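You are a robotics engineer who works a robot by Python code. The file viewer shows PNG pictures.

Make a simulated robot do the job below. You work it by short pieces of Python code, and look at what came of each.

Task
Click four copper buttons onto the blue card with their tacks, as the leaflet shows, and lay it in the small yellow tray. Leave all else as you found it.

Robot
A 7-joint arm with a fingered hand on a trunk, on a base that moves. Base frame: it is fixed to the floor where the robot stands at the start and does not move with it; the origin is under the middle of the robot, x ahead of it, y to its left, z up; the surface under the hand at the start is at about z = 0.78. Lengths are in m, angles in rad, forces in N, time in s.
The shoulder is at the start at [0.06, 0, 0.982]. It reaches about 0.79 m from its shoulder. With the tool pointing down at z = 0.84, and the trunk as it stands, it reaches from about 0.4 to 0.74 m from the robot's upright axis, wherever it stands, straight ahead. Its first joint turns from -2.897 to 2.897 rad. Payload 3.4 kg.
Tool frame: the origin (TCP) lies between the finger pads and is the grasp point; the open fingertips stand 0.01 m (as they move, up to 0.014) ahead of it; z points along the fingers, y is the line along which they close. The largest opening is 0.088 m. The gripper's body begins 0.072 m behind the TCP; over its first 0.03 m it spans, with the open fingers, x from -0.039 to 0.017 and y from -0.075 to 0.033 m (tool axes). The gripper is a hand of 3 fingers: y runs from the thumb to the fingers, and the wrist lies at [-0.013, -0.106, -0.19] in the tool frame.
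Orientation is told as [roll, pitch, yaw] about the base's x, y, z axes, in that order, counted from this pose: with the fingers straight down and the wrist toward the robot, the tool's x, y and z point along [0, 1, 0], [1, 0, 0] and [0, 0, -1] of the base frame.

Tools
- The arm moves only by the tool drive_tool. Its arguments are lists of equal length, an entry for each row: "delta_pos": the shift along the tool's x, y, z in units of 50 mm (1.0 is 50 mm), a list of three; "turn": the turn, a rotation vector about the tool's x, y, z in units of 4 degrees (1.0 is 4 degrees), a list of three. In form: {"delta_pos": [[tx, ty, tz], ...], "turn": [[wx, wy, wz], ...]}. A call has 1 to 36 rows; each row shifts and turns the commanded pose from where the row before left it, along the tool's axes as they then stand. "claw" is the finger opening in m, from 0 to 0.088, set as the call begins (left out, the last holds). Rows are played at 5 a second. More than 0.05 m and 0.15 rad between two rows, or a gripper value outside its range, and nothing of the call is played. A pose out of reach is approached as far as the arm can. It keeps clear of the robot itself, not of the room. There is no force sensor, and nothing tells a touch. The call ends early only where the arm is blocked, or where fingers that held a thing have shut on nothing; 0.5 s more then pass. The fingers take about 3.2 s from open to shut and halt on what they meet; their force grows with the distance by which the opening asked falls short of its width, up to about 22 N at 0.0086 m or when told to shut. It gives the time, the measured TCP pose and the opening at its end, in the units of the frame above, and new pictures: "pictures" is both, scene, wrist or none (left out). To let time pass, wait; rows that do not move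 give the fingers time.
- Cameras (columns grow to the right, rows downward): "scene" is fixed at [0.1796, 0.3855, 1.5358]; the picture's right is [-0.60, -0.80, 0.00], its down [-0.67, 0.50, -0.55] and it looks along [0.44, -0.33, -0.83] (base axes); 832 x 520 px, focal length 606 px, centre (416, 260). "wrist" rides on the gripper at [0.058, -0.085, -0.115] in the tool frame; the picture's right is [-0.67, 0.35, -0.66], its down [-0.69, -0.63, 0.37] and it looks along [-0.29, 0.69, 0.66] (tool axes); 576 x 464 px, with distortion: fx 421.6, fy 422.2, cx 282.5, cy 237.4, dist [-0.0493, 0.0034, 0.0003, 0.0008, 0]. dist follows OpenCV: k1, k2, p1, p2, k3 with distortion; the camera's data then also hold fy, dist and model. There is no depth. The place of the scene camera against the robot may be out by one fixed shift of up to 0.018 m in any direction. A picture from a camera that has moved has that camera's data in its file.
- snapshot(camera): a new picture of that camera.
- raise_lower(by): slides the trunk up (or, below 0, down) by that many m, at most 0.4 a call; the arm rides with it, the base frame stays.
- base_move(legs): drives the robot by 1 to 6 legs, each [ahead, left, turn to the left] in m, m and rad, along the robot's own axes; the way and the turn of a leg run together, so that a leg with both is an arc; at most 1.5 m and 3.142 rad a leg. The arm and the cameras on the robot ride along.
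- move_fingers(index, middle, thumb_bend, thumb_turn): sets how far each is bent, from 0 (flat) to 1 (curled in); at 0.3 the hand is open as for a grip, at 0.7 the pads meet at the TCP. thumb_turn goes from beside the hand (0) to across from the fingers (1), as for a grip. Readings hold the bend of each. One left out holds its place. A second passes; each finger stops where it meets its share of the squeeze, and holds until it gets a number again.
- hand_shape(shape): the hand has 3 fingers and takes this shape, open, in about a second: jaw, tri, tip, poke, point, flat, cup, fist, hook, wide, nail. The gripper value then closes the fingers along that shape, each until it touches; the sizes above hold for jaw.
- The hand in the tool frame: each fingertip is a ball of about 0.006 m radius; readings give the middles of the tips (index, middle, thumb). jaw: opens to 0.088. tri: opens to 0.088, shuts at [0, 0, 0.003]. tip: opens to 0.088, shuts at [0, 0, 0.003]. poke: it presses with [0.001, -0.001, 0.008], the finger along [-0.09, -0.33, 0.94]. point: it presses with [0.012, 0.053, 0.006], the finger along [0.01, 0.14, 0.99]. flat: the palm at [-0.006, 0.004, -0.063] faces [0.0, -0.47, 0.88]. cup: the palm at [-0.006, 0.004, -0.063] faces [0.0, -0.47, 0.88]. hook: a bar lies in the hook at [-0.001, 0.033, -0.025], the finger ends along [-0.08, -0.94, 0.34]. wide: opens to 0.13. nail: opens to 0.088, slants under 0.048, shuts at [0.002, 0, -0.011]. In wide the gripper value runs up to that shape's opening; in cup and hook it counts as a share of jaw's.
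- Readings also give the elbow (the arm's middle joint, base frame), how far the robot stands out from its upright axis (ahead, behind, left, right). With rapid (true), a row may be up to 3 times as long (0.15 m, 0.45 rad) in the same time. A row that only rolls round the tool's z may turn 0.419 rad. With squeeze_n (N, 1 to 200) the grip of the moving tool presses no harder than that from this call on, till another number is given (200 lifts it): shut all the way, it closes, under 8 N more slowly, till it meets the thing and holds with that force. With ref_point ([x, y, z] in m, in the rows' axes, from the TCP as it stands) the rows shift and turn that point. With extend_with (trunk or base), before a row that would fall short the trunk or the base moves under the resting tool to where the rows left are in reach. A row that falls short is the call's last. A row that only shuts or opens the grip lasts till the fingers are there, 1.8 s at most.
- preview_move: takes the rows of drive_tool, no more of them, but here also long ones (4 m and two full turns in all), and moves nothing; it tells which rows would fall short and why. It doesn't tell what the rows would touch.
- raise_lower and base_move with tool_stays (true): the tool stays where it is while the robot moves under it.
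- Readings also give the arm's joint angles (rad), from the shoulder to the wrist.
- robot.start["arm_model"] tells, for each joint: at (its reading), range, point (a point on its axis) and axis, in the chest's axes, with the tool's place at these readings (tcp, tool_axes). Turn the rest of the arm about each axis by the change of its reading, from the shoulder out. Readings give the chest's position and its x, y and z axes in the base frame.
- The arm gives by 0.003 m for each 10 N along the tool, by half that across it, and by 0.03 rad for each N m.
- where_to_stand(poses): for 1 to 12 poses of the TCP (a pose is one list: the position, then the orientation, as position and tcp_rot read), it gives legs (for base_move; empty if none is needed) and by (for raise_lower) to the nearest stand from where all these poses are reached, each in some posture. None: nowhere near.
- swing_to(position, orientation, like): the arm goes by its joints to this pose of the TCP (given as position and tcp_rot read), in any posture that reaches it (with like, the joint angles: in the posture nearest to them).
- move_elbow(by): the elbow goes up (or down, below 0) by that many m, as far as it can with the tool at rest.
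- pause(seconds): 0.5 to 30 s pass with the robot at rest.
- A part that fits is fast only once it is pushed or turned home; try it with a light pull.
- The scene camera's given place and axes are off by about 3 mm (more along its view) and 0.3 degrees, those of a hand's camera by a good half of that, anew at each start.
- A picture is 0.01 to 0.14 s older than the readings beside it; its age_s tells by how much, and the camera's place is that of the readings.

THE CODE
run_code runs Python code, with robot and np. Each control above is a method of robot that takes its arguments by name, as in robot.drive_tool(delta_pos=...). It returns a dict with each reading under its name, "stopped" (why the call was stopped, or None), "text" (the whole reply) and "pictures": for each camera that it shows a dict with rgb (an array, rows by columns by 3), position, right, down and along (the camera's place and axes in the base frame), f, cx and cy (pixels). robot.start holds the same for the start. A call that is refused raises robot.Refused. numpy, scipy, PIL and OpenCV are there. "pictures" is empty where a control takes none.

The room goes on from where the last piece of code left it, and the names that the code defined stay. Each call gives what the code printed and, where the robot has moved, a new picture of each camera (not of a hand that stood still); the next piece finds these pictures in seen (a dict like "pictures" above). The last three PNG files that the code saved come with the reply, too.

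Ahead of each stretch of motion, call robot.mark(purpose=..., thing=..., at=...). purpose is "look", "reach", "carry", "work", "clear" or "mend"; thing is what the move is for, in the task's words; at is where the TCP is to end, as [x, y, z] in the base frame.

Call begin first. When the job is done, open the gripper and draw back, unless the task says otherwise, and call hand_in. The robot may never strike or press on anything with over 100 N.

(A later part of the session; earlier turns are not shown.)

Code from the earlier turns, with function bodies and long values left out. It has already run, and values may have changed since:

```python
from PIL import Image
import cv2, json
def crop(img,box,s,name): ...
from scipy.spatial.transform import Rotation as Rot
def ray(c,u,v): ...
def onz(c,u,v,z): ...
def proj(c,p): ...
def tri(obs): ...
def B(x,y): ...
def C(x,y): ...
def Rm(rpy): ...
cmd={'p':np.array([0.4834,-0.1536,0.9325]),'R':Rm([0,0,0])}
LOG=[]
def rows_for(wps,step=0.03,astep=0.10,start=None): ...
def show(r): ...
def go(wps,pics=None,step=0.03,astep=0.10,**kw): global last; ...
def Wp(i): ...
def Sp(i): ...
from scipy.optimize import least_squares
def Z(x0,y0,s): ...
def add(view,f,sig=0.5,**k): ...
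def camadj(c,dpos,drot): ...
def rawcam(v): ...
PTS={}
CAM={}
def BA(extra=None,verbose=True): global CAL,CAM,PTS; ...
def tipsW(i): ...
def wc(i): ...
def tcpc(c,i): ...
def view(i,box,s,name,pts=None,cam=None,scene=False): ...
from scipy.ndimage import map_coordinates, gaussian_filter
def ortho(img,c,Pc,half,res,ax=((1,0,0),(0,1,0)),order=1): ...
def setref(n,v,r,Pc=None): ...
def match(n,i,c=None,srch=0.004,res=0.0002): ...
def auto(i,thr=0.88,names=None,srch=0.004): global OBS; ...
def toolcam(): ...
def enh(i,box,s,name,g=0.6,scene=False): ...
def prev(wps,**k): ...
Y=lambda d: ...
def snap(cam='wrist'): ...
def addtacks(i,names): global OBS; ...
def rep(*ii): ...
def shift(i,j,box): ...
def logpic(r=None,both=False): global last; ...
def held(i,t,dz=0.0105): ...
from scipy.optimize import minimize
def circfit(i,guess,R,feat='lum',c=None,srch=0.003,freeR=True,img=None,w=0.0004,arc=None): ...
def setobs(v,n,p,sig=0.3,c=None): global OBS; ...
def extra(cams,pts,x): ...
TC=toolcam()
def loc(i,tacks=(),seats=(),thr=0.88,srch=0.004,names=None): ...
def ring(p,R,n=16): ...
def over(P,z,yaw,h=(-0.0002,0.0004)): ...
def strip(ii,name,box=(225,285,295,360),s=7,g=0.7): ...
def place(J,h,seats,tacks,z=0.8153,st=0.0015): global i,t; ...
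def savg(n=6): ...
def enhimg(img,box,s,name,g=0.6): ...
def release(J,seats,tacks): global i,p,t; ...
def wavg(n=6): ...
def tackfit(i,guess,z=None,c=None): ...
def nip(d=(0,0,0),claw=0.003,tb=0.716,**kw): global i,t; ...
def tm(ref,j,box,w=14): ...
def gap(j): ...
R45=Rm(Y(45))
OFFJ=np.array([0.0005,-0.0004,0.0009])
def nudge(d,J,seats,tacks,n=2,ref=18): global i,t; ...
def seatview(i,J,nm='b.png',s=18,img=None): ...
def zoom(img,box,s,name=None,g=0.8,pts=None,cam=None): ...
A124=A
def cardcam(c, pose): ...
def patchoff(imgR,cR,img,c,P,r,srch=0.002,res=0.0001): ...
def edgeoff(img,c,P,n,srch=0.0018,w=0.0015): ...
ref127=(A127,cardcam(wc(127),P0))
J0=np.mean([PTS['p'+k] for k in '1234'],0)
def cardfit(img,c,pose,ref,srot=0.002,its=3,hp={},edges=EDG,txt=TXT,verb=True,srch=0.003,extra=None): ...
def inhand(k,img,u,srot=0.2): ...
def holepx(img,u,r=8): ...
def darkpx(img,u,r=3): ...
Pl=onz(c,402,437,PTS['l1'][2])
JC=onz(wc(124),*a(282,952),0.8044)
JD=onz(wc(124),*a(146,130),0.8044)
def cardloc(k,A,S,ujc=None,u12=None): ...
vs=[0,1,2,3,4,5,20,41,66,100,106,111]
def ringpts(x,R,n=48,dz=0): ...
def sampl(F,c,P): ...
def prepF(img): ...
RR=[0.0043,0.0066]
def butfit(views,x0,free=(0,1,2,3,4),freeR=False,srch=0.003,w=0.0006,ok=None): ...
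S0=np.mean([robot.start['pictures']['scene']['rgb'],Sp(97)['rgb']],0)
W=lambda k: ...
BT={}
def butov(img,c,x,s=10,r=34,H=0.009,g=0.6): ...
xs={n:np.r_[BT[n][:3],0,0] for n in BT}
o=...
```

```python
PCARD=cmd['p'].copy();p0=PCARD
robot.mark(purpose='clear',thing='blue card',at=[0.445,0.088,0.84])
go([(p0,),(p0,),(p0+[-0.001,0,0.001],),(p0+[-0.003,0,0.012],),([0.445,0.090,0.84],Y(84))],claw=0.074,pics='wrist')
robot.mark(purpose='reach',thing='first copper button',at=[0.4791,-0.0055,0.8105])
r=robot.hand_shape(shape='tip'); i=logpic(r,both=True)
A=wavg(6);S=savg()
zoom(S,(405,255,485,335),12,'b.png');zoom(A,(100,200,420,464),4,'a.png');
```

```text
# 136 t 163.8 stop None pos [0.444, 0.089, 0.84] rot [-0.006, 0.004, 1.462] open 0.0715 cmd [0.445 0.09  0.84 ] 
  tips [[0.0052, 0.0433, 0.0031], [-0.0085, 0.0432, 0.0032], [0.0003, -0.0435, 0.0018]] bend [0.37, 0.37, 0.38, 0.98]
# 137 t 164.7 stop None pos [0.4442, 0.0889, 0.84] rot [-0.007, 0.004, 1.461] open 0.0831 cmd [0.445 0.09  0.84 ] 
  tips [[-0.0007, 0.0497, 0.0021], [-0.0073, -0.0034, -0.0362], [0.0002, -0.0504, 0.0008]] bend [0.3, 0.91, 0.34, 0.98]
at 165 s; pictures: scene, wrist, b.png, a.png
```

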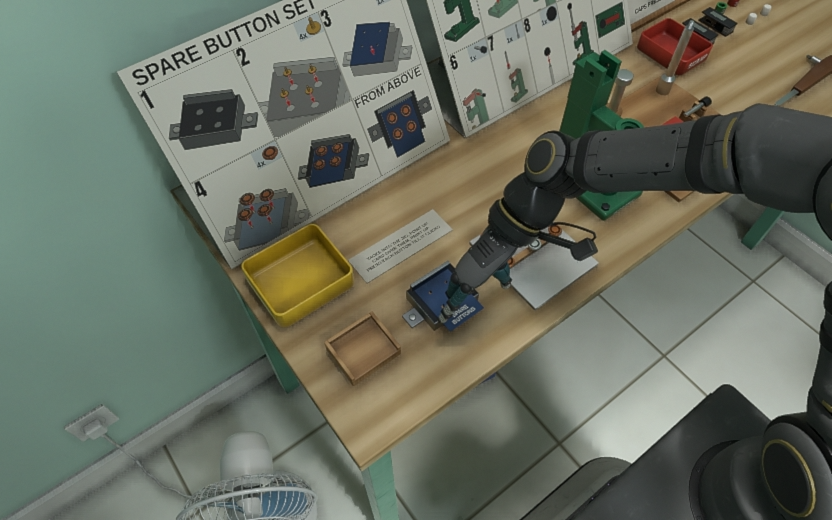

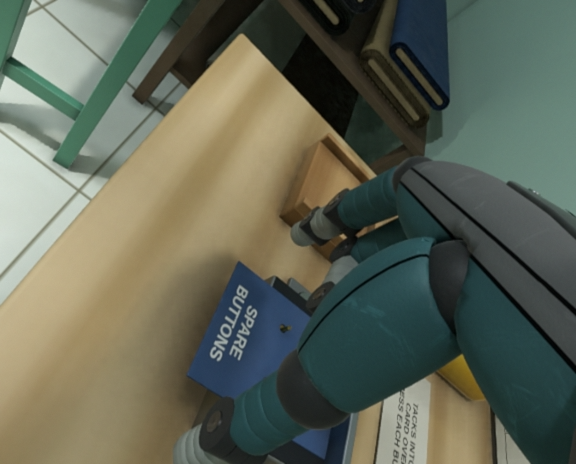

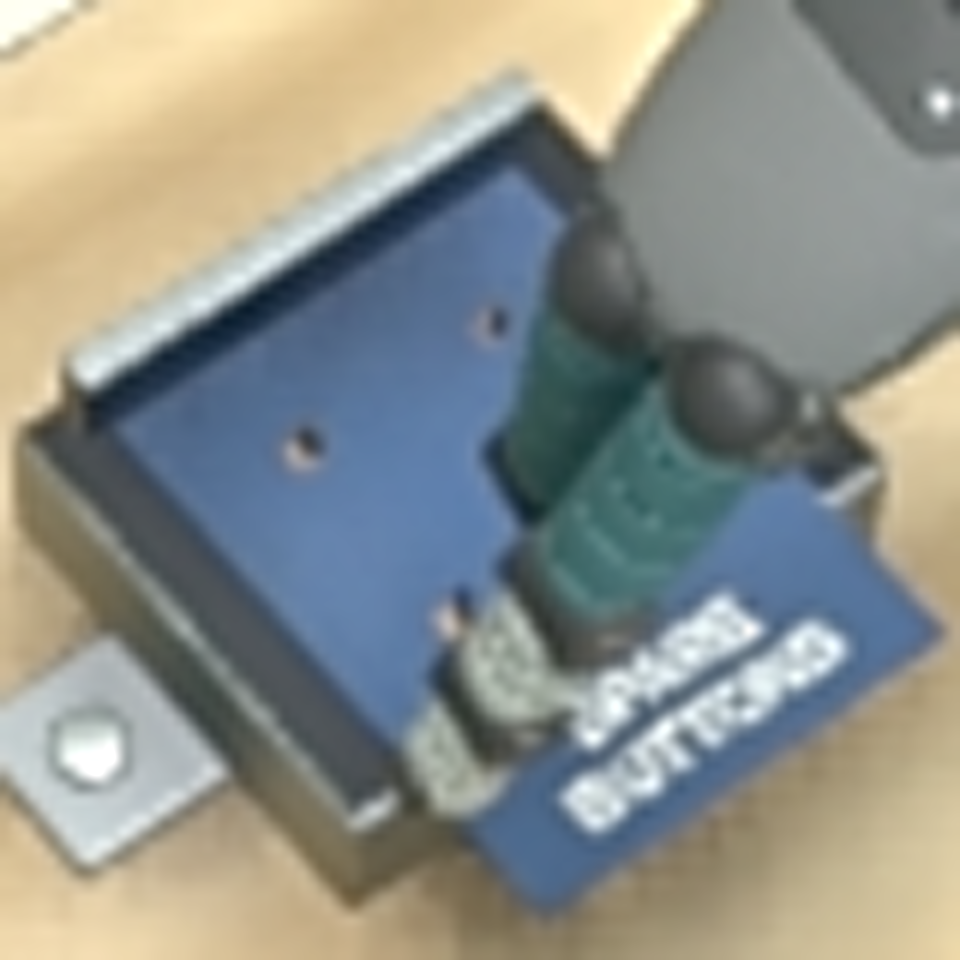

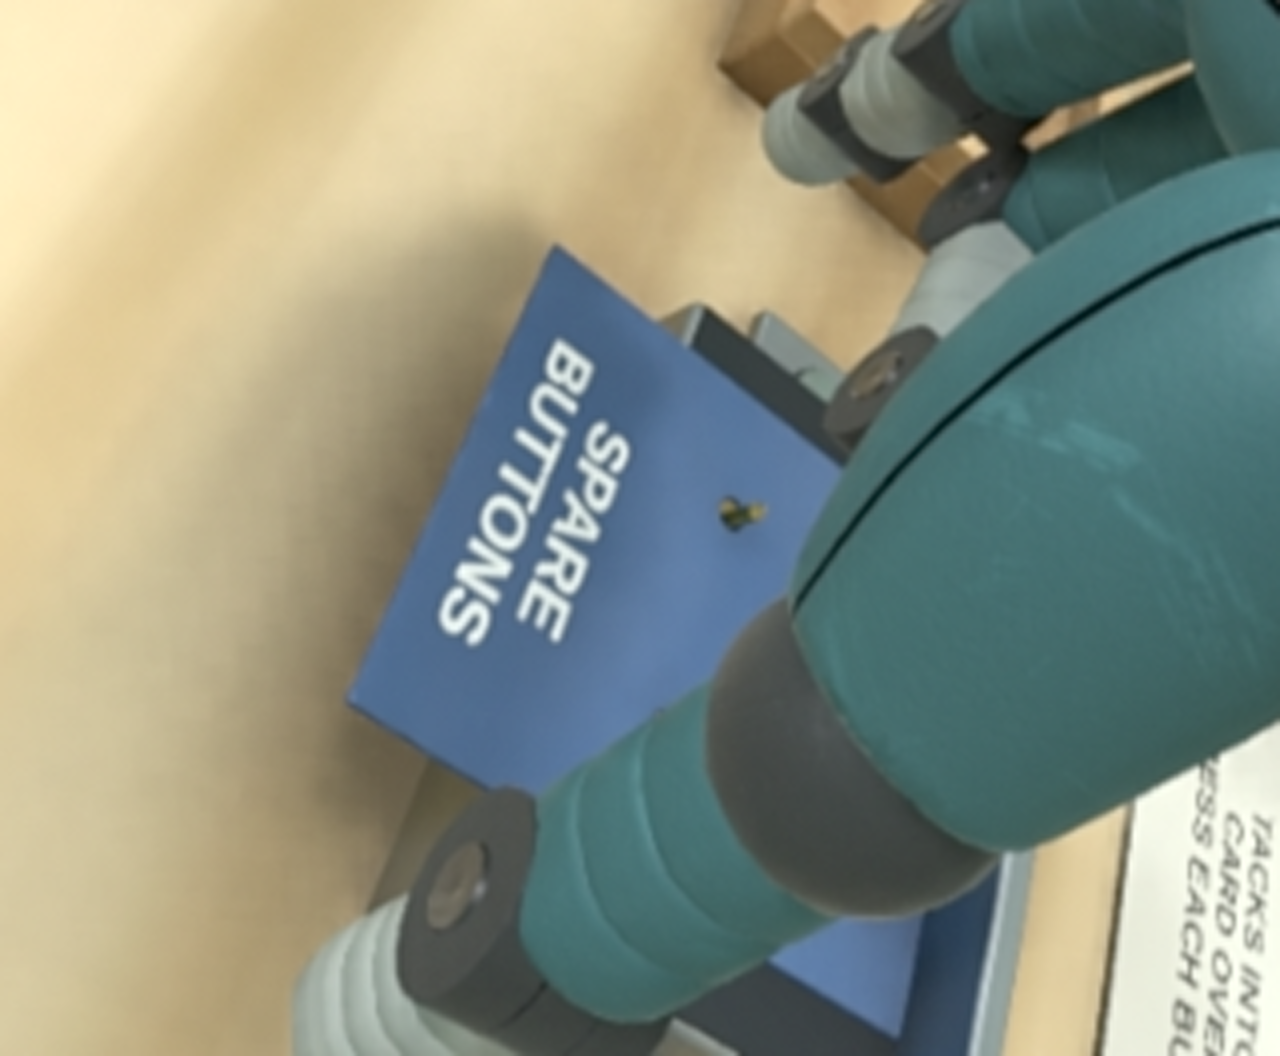

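```python
for n in ('b1','b3','b4'): BT[n][2]=0.8084;BT[n][3:5]=0
B=BT['b3'][:3];q=np.array([B[0],B[1],0.8101])-OFFJ
go([(q+[-0.003,0.008,0.022],Y(47)),(q+[0,0,0.012],R45),(q+[0,0,0.004],),(q,)],claw=0.029,squeeze_n=12,pics='both');i=len(LOG)-1
A=wavg(4);S=savg()
t=loc(i,names=['scr','scr2','x1','x2','l1','l2','b1'])
x,qq=butfit([(A,wc(i),1)],BT['b3'][:5],free=(0,1));print(x[:3],qq,R45.T@(x[:3]-t)*1000)
zoom(S,(405,225,545,335),8,'b.png');zoom(A,(0,0,576,464),2,'a.png');
```

```text
# 138 t 167.1 stop None pos [0.4784, -0.0073, 0.8079] rot [0.002, -0.002, 0.779] open 0.0285 cmd [ 0.4786 -0.0051  0.8092] 
  tips [[-0.0001, 0.0208, 0.0036], [-0.0077, -0.0028, -0.039], [-0.0002, -0.0206, 0.0019]] bend [0.56, 0.93, 0.56, 1.0]
loc 138 [] rms/sig None tcp [ 0.4781 -0.0055  0.8094] off [-0.42 -0.45  0.15]
[ 0.4785 -0.005   0.8084] 1.382290386903393 [0.1707 0.6164 0.9545]
at 167 s; pictures: scene, wrist, b.png, a.png
```

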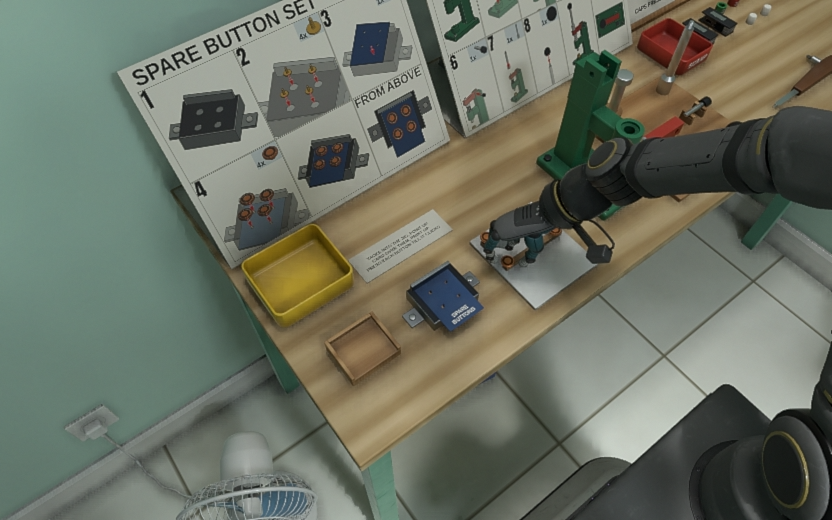

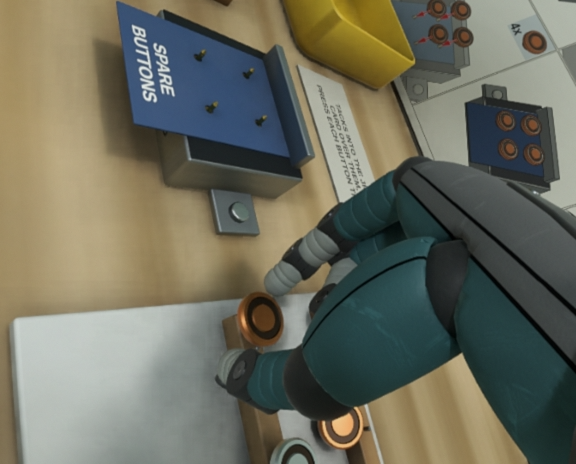

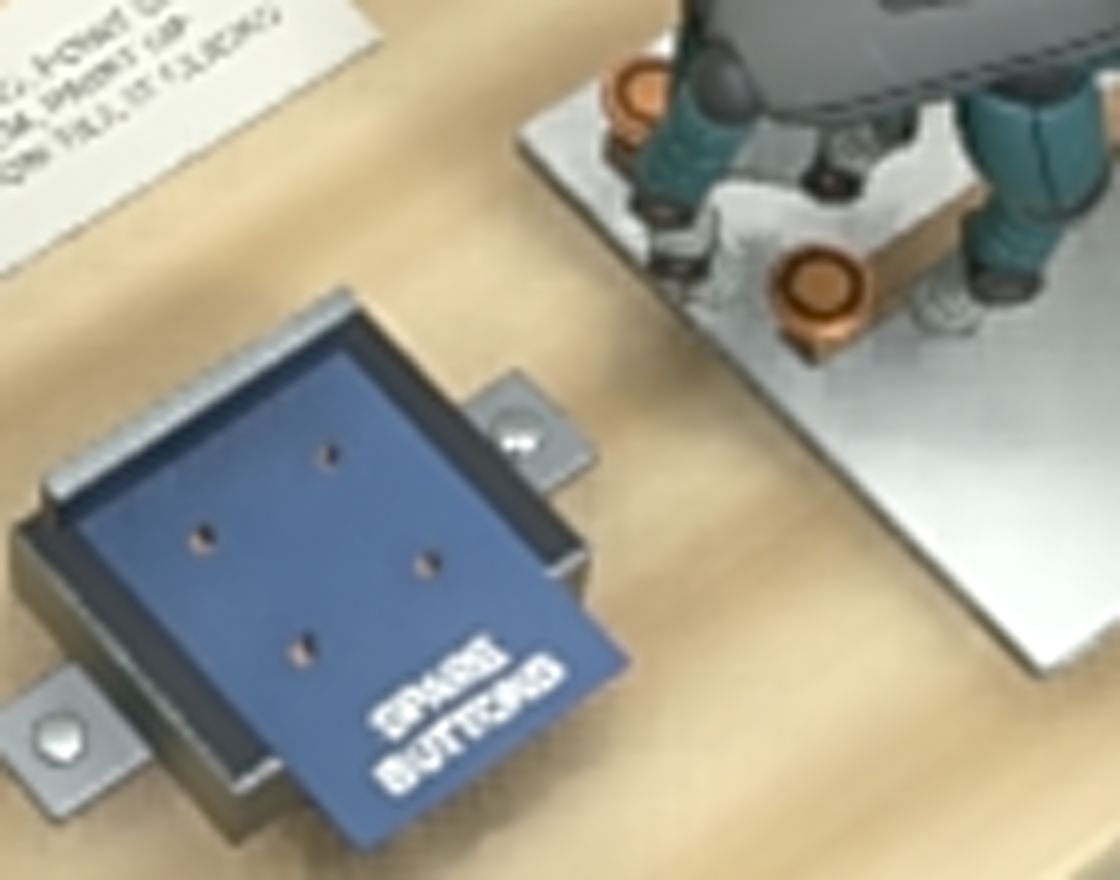

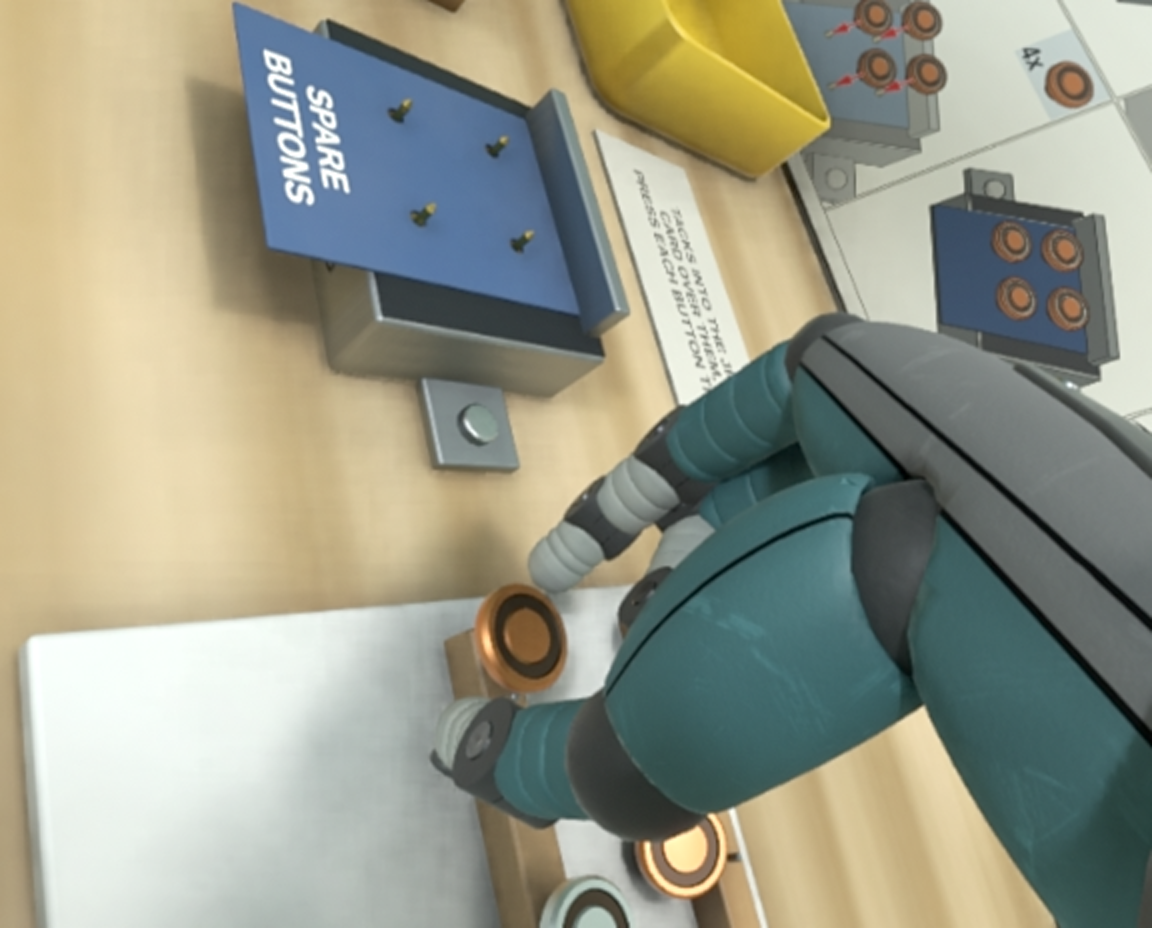

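```python
A138=A;S138=S;c=wc(138)
def locp(k,ob,spos=0.001,srot=0.0012,verb=True):
    CAM.pop(k,None);c=wc(k)
    f=lambda e:np.concatenate([(proj(camadj(c,e[:3],e[3:]),o[0])-o[1])/o[2] for o in ob]+[e[:3]/spos,e[3:]/srot])
    s=least_squares(f,np.zeros(6),x_scale=0.001,loss='soft_l1',f_scale=1.5);CAM[k]=camadj(c,s.x[:3],s.x[3:]);t=tcpc(CAM[k],k)
    if verb: print('locp',k,'res',np.round(s.fun,1),'tcp',t,'off',np.round((t-LOG[k]['p'])*1000,2))
    return t
Rt=Rm(LOG[138]['r']['tcp_rot']);t=tcpc(c,138);tips=[t+Rt@np.array(f) for f in LOG[138]['r']['fingertips']]
zoom(A,(110,0,330,240),6,'a.png',pts=[JC,JD,PTS['scr']]+[PTS['p'+k]+[0,0,0.008] for k in '1234'],cam=c);
zoom(A,(205,255,305,400),8,'b.png',pts=tips+[BT['b3'][:3]],cam=c);
print(patchoff(Wp(115)['rgb'],wc(115),A,c,Pl,0.008,srch=0.004,res=0.0002),match('scr',138,c))
```

```text
(array([-0.0006,  0.0007,  0.    ]), np.float32(0.9676896)) (array([239.8597, 211.6747]), np.float32(0.7762691), array([-0.0007,  0.0003,  0.    ]))
at 167 s; pictures: a.png, b.png
```

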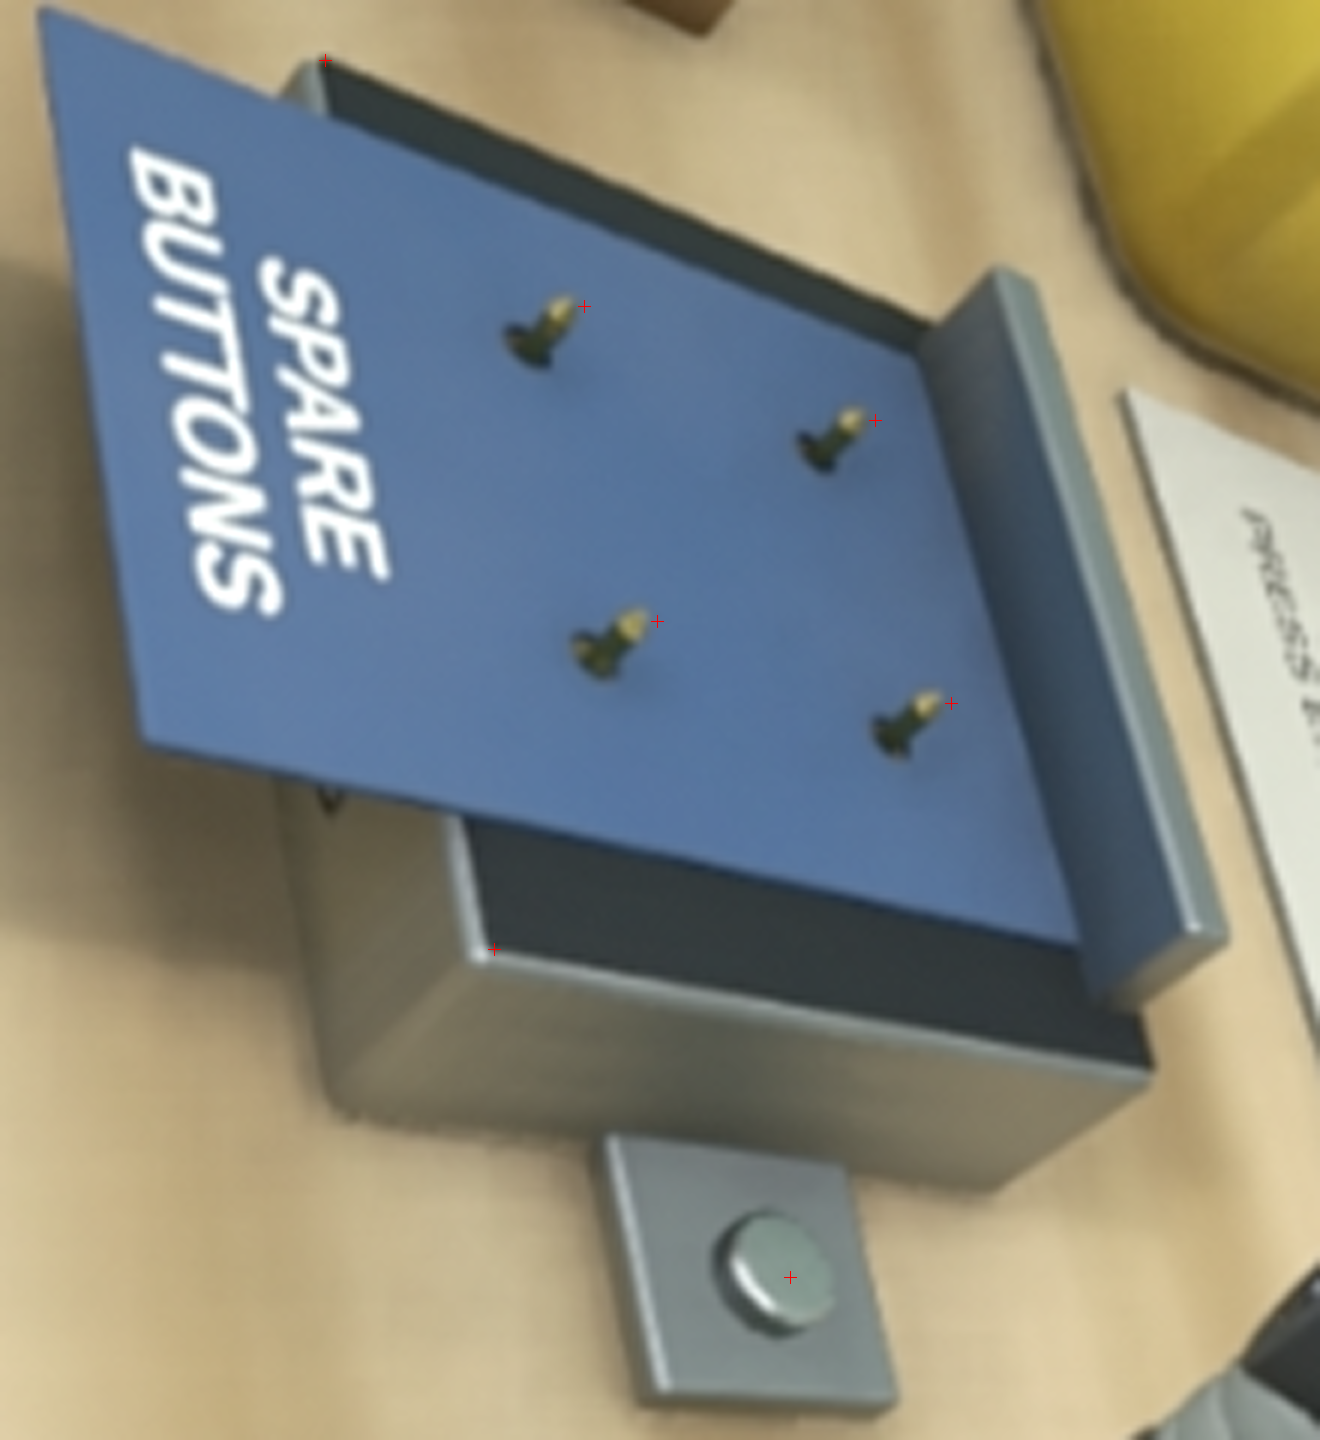

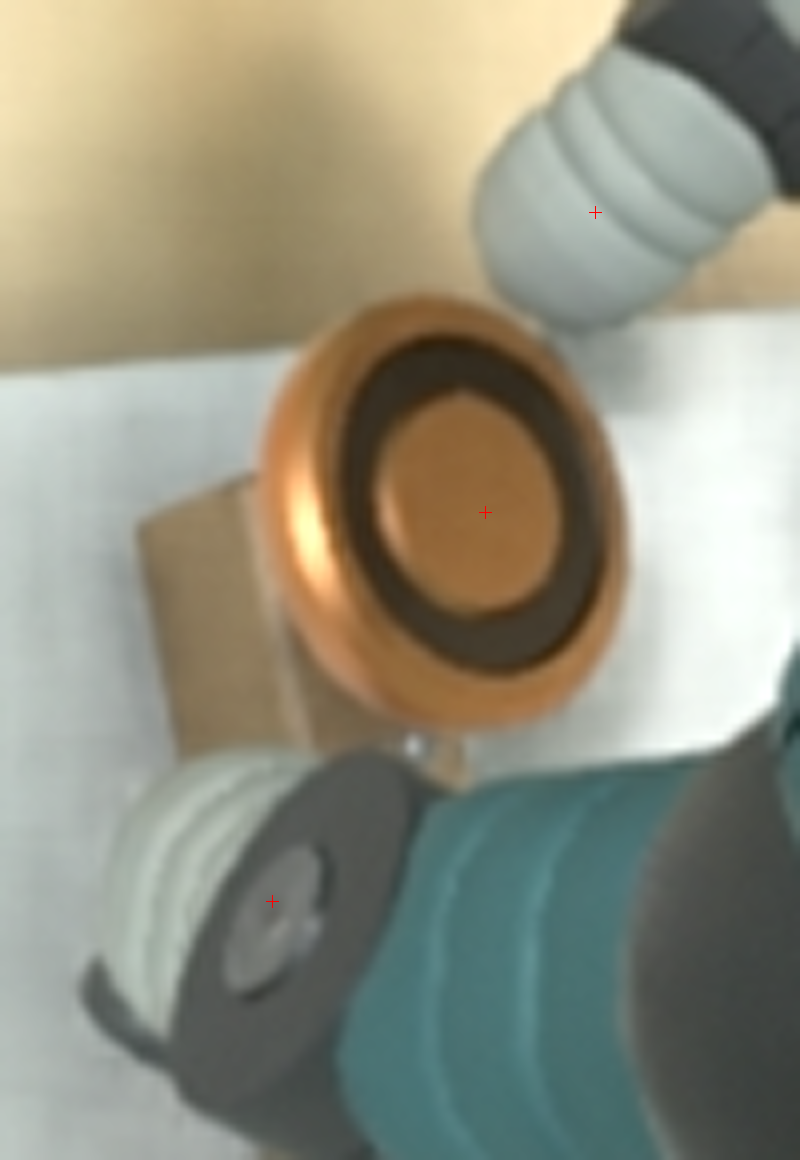

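```python
a=Z(110,0,6);c=wc(138)
d,_=patchoff(Wp(115)['rgb'],wc(115),A,c,Pl,0.008,srch=0.004,res=0.0002)
ob=[(JC,a(490,948),0.3),(JD,a(320,56),0.4),(PTS['scr'],a(781,1270),0.4),(Pl,proj(c,Pl+d),0.5),(BT['b3'][:3],proj(c,x[:3]),0.3)]
ob+=[(PTS['p'+k]+[0,0,0.008],a(*u),0.6) for k,u in zip('1234',((866,408),(942,692),(649,610),(574,296)))]
t=locp(138,ob);c=wc(138)
x,qq=butfit([(A,c,1)],BT['b3'][:5],free=(0,1));print(x[:3],qq,R45.T@(x[:3]-t)*1000)
x2,qq=butfit([(A,c,1),(S,CAM['S'],1)],BT['b3'][:5]);print(x2[:3],np.degrees(x2[3:5]),qq)
for z in (0.811,0.8124,0.8144): print('fence',onz(c,*a(1192,928),z),onz(c,*a(1108,1010),0.8044))
ED2=[([-0.05,y,0],[-1,0,0]) for y in(0.022,0.0,-0.024)]+[([xx,0.03,0],[0,1,0]) for xx in(-0.04,0,0.02)]
PJ=cardfit(A,c,np.r_[J0[:2],0.8054,0,0,0],ref127,srot=0.01,edges=ED2);print(PJ[:3],np.degrees(PJ[3:]))
b=Z(205,255,8);print(onz(TC,*b(590,217),0.0036)*1000,onz(TC,*b(250,898),0.0019)*1000)
Rt=Rm(LOG[138]['r']['tcp_rot']);tips=[t+Rt@np.array(f) for f in LOG[138]['r']['fingertips']]
zoom(S,(480,240,540,280),20,'b.png',pts=tips+[x[:3]],cam=CAM['S'],g=1.3);
```

```text
locp 138 res [-2.3 -3.3 -0.9 -0.8  0.9  0.5  0.1  0.5  0.4 -0.3  0.8  1.8  0.6  1.4  0.   1.3  0.9  1.2  0.3 -0.4  0.3 -0.5  0.1 -0.6] tcp [ 0.4785 -0.006   0.8096] off [-0.1  -0.88  0.41]
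[ 0.479  -0.0055  0.8084] 1.3697040108734846 [-0.0546  0.6878  1.2147]
[ 0.4791 -0.0055  0.8083] [-1.1075 -8.6542] 1.1668439133268698
fence [0.5292 0.0709 0.811 ] [0.5239 0.0659 0.8044]
fence [0.5273 0.0698 0.8124] [0.5239 0.0659 0.8044]
fence [0.5247 0.0681 0.8144] [0.5239 0.0659 0.8044]
cardfit n 5 res [-0.4  0.4 -0.2 -0.   0.1 -0.2  0.   0.2  0.1  0.1  1.3 -0.1  0.2 -1.6 -0.3  0.1] sd [0.4  0.73 0.68 5.38 3.97 3.09]
[0.4909 0.1004 0.8062] [-0.1835 -0.026   0.014 ]
[-0.1414 20.6242  3.6   ] [  0.6015 -20.926    1.9   ]
at 167 s; pictures: b.png
```

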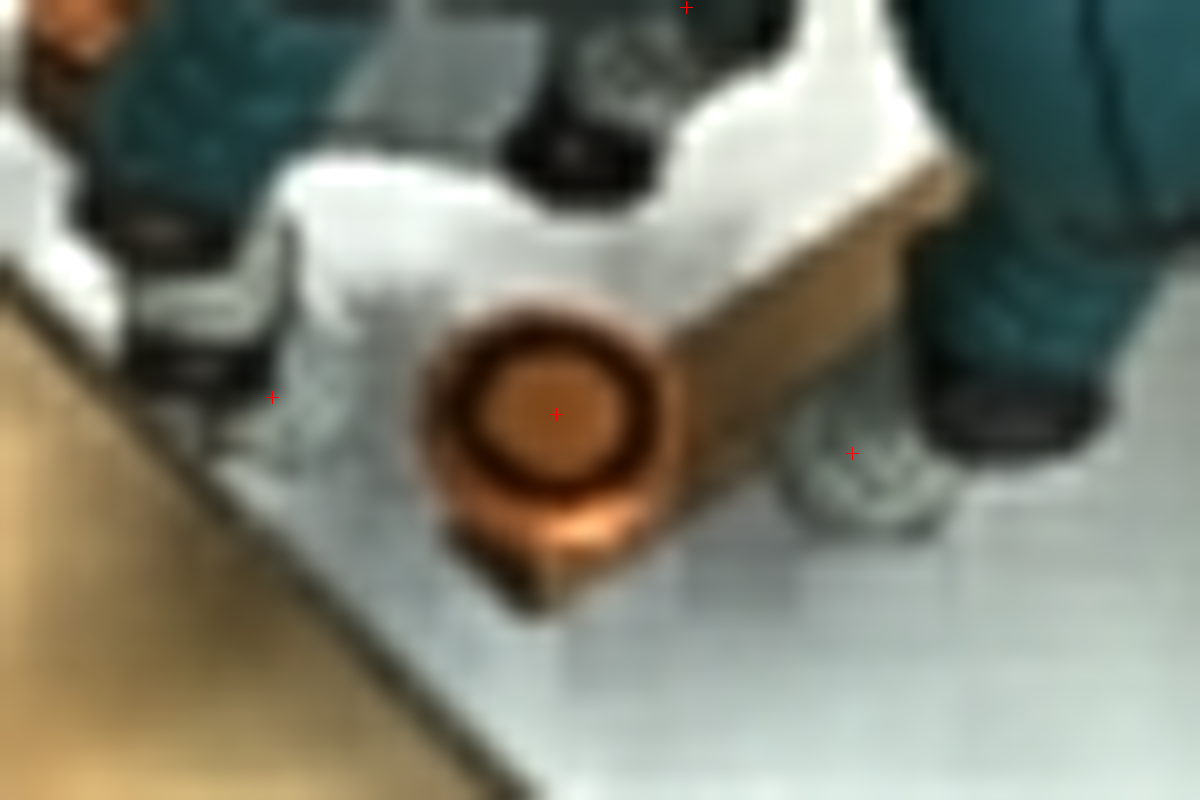

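```python
p0=cmd['p'].copy()
go([(p0,)],claw=0.010,squeeze_n=12,pics='wrist');i0=len(LOG)-1
robot.mark(purpose='carry',thing='first copper button',at=[0.4773,0.0856,0.817])
go([(p0+[0,0,0.003],),(p0+[0,0.001,0.010],)],pics='both');i=len(LOG)-1
A=wavg(4)
strip([138,i0,i],'a.png',box=(215,265,305,385),s=6)
```

```text
# 139 t 168.5 stop None pos [0.4784, -0.007, 0.8081] rot [0.001, -0.002, 0.781] open 0.0122 cmd [ 0.4786 -0.0051  0.8092] 
  tips [[0.0003, 0.0112, 0.004], [-0.0071, -0.0029, -0.0439], [-0.0003, -0.0152, 0.0034]] bend [0.64, 0.96, 0.63, 1.0]
# 140 t 169.4 stop None pos [0.4774, -0.0058, 0.8177] rot [0.003, -0.003, 0.779] open 0.0128 cmd [ 0.4786 -0.0041  0.8192] 
  tips [[0.0003, 0.0112, 0.004], [-0.0076, -0.0024, -0.0494], [-0.0001, -0.0146, 0.0016]] bend [0.63, 1.0, 0.63, 1.0]
at 169 s; pictures: scene, wrist, a.png
```

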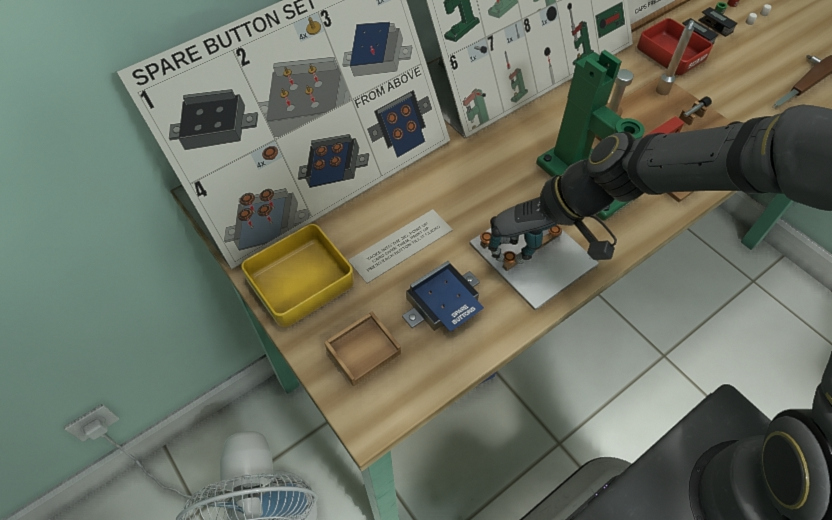

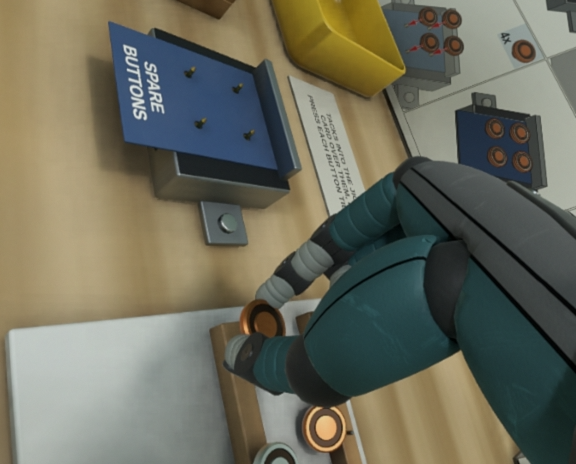

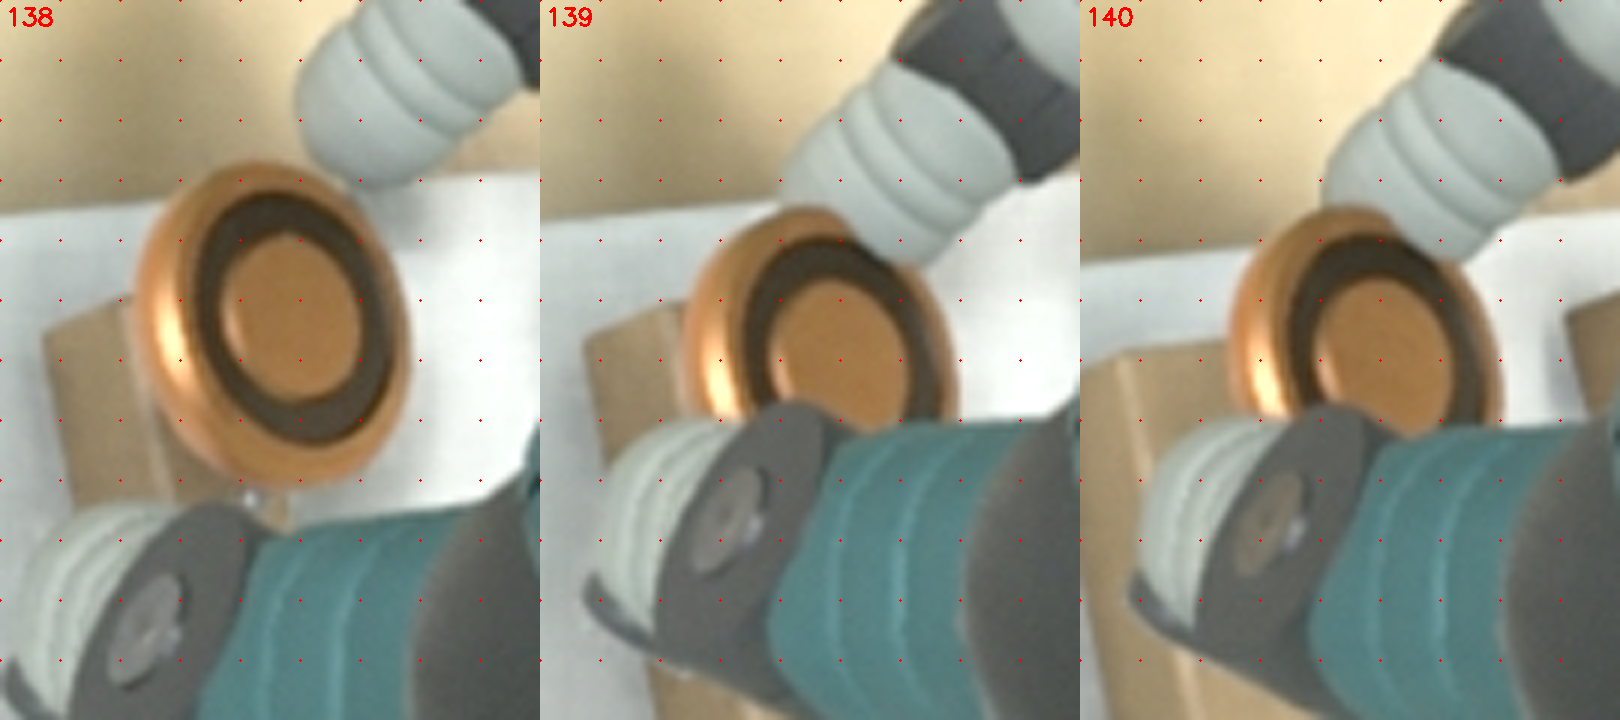

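```python
A140=A;S=savg();S140=S
# landmark patches on the jig, taken from picture 138
LM={'tA':(np.r_[PJ[:2]+[-0.042,0.012],0.8056],0.004),'tB':(np.r_[PJ[:2]+[-0.042,-0.012],0.8056],0.004),'tC':(np.r_[PJ[:2]+[-0.034,0.0],0.8056],0.004),'scr':(PTS['scr'],0.005),'lab':(Pl,0.008)}
LMREF={n:(A138,wc(138)) for n in LM}
def lmobs(k,img,names=None,thr=0.85):
    CAM.pop(k,None);c=wc(k);ob=[];used=[]
    for n in (names or LM):
        P,r=LM[n];u=proj(c,P)
        if (P-c['position'])@c['along']<0.03 or not(0<u[0]<576 and 0<u[1]<464): continue
        d,q=patchoff(*LMREF[n],img,c,P,r,srch=0.004,res=0.0002 if r>0.005 else 0.0001)
        if q>thr: ob.append((P,proj(c,P+d),0.3));used.append(n)
    print(used,end=' ');return ob
t=locp(140,lmobs(140,A));c=wc(140)
g=np.arange(-0.0085,0.00851,0.00025);GX,GY=np.meshgrid(g,g);m=np.hypot(GX,GY)<0.0086;GP=np.stack([GX[m],GY[m],0*GX[m]],-1)
def facepts(x): return x[:3]+GP@Rot.from_rotvec([x[3],x[4],0]).as_matrix().T
def smoothF(img,s=0.6): return cv2.GaussianBlur(prepF(img),(0,0),s)
xb=np.r_[0.479,-0.0055,0.8084,0,0];xb[:3]=butfit([(A138,wc(138),1)],BT['b3'][:5],free=(0,1))[0][:3]
TW=sampl(smoothF(A138),wc(138),facepts(xb));TS=sampl(smoothF(S138,0.4),CAM['S'],facepts(xb))
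def facefit(A,c,S,x0,vmax=333,free=(0,1,2,3,4),ws=0.5,verb=True):
    FW=smoothF(A);FS=None if S is None else smoothF(S,0.4);x=np.array(x0[:5],float);free=list(free)
    for it in range(3):
        uv=proj(c,facepts(x));im=np.asarray(A,float);red=cv2.erode(((im[...,0]-im[...,2])/(im.mean(2)+10)>0.13).astype(np.uint8),np.ones((3,3),np.uint8))
        mk=(uv[:,1]<vmax)&(map_coordinates(red,[uv[:,1],uv[:,0]],order=0)>0)
        def f(v):
            y=x.copy();y[free]=v;P=facepts(y);a=sampl(FW,c,P[mk]);b=TW[mk];r=[(a-a.mean())/a.std()-(b-b.mean())/b.std()]
            if FS is not None:
                a=sampl(FS,CAM['S'],P);r.append(ws*((a-a.mean())/a.std()-(TS-TS.mean())/TS.std()))
            return np.concatenate(r)
        s=least_squares(f,x[free],x_scale=np.array([1e-3,1e-3,1e-3,0.1,0.1])[free],diff_step=None,loss='soft_l1',f_scale=0.3);x[free]=s.x
    if verb: print('face',x[:3],'tilt',np.degrees(x[3:]).round(1),'rms',np.sqrt(np.mean(s.fun**2)).round(2),'vis',mk.mean().round(2))
    return x
x0=np.r_[onz(c,262.5,325,t[2]-0.0012),0,0]
x=facefit(A,c,S,x0);print(R45.T@(x[:3]-t)*1000)
x1=facefit(A,c,None,x0);print(R45.T@(x1[:3]-t)*1000)
Image.fromarray(np.hstack([butov(A138,wc(138),xb),butov(A,c,x)])).save('a.png');Image.fromarray(np.hstack([butov(S138,CAM['S'],xb,s=20,r=17),butov(S,CAM['S'],x,s=20,r=17)])).save('b.png')
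```

```text
['tA', 'tB', 'tC', 'scr', 'lab'] locp 140 res [-0.1 -0.2  0.  -0.   0.3  0.  -0.1  0.  -0.1  0.2  0.3  0.3  0.4  0.1  0.1 -0.1] tcp [ 0.4778 -0.0047  0.8199] off [-0.72 -0.65  0.71]
face [ 0.4783 -0.0071  0.8191] tilt [-0.4  1.2] rms 0.17 vis 0.7
[-2.0151 -1.3583  0.7977]
face [ 0.4791 -0.007   0.8183] tilt [-0.8  0.6] rms 0.12 vis 0.71
[-2.4526 -0.7149  1.638 ]
at 169 s; pictures: a.png, b.png
```

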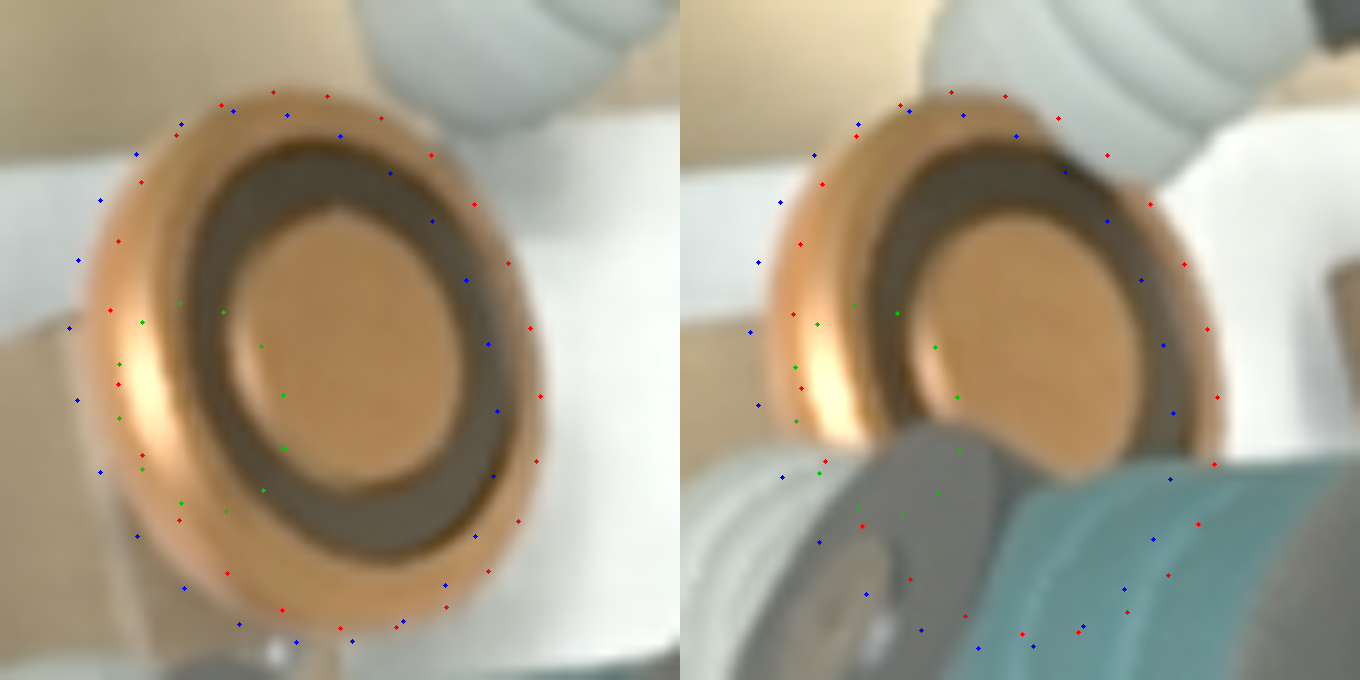

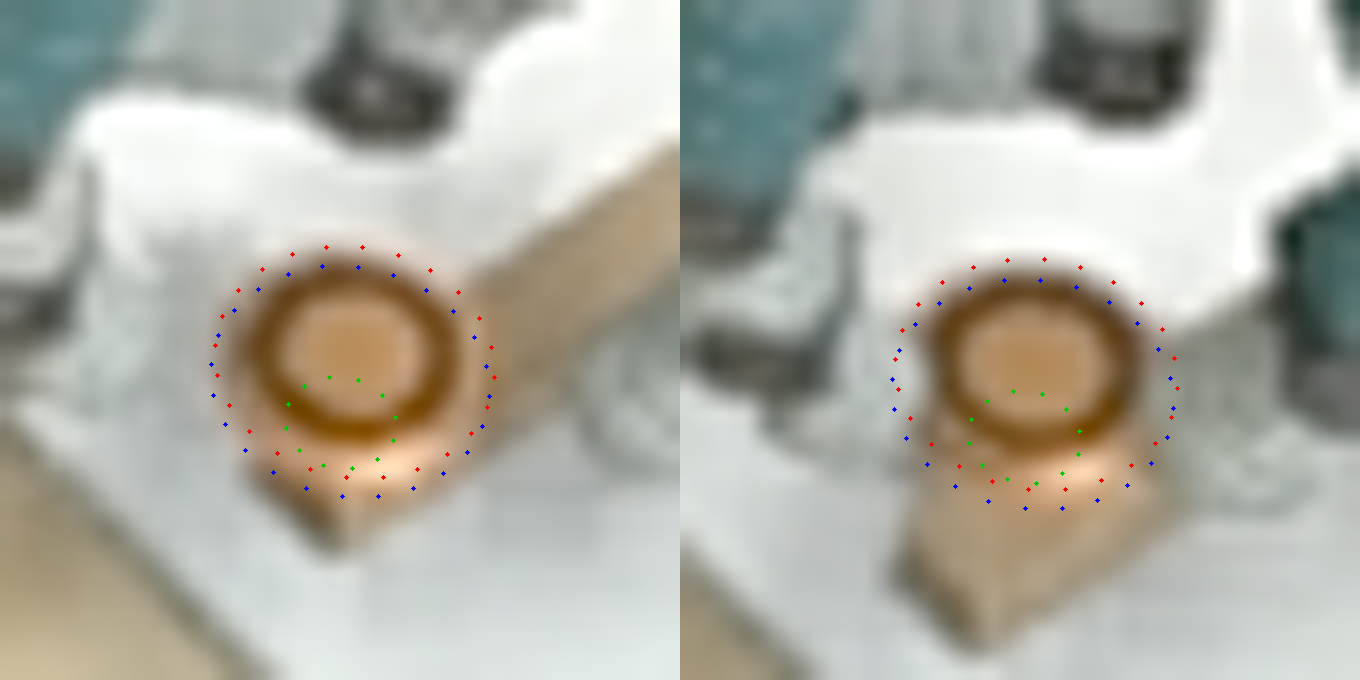

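```python
hb=x[:3]-t;Pn=PTS['p3']
q=np.array([Pn[0],Pn[1],0.8240])-hb-np.array([0.0,-0.0006,0.0007]);p0=cmd['p'].copy()
go([(p0+[0,0.012,0.006],),(q+[0,-0.014,0.003],None,0.025),(q+[0,-0.003,0.002],),(q,)],pics='both');i=len(LOG)-1
LM['scr2']=(PTS['scr2'],0.005);LMREF['scr2']=(A124,wc(124))
a=Z(100,0,8)
for n,u,z in (('hoA',(612,553),0.8062),('hoB',(1480,800),0.8062)):
    LM[n]=(onz(wc(124),*a(*u),z),0.0035);LMREF[n]=(A124,wc(124))
def bmeas(k,Pn,x0=None,nA=4,vmax=333,name='a.png',useS=True):
    global A,S,t,c
    A=wavg(nA);S=savg();LOG[k]['A']=A;LOG[k]['S']=S
    t=locp(k,lmobs(k,A));c=wc(k)
    x=facefit(A,c,S if useS else None,np.r_[t+hb,0,0] if x0 is None else x0,vmax=vmax)
    bot=x[:3]+Rot.from_rotvec([x[3],x[4],0]).apply([0,0,-0.0095])
    print('in hand',np.round(cmd['R'].T@(x[:3]-t)*1000,2),'top-pin',np.round((x[:3]-Pn)*1000,2),'bottom-pin',np.round((bot-Pn)*1000,2))
    Image.fromarray(np.hstack([butov(A,c,x,s=7,r=50),butov(S,CAM['S'],x,s=14,r=25)])).save(name);return x
x=bmeas(i,Pn)
```

```text
# 141 t 170.9 stop None pos [0.4766, 0.0882, 0.8235] rot [0.001, -0.001, 0.779] open 0.0129 cmd [0.4769 0.0886 0.8241] 
  tips [[0.0003, 0.0112, 0.004], [-0.0076, -0.0024, -0.0494], [-0.0001, -0.0146, 0.0016]] bend [0.63, 1.0, 0.63, 1.0]
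['tA', 'tB', 'tC', 'scr2', 'hoA', 'hoB'] locp 141 res [-0.4 -0.8 -0.1 -0.   0.5 -0.4  0.2  0.9 -1.1  0.9  1.1 -0.3  0.3  2.  -1.1 -0.3 -0.2 -0.2] tcp [0.4776 0.0883 0.8237] off [ 0.7  -0.27 -0.42]
face [0.4765 0.0858 0.8245] tilt [-0.9  1.8] rms 0.21 vis 0.69
in hand [-1.01 -2.48 -0.82] top-pin [-0.8   0.24 20.25] bottom-pin [-1.09  0.1  10.75]
at 171 s; pictures: scene, wrist, a.png
```

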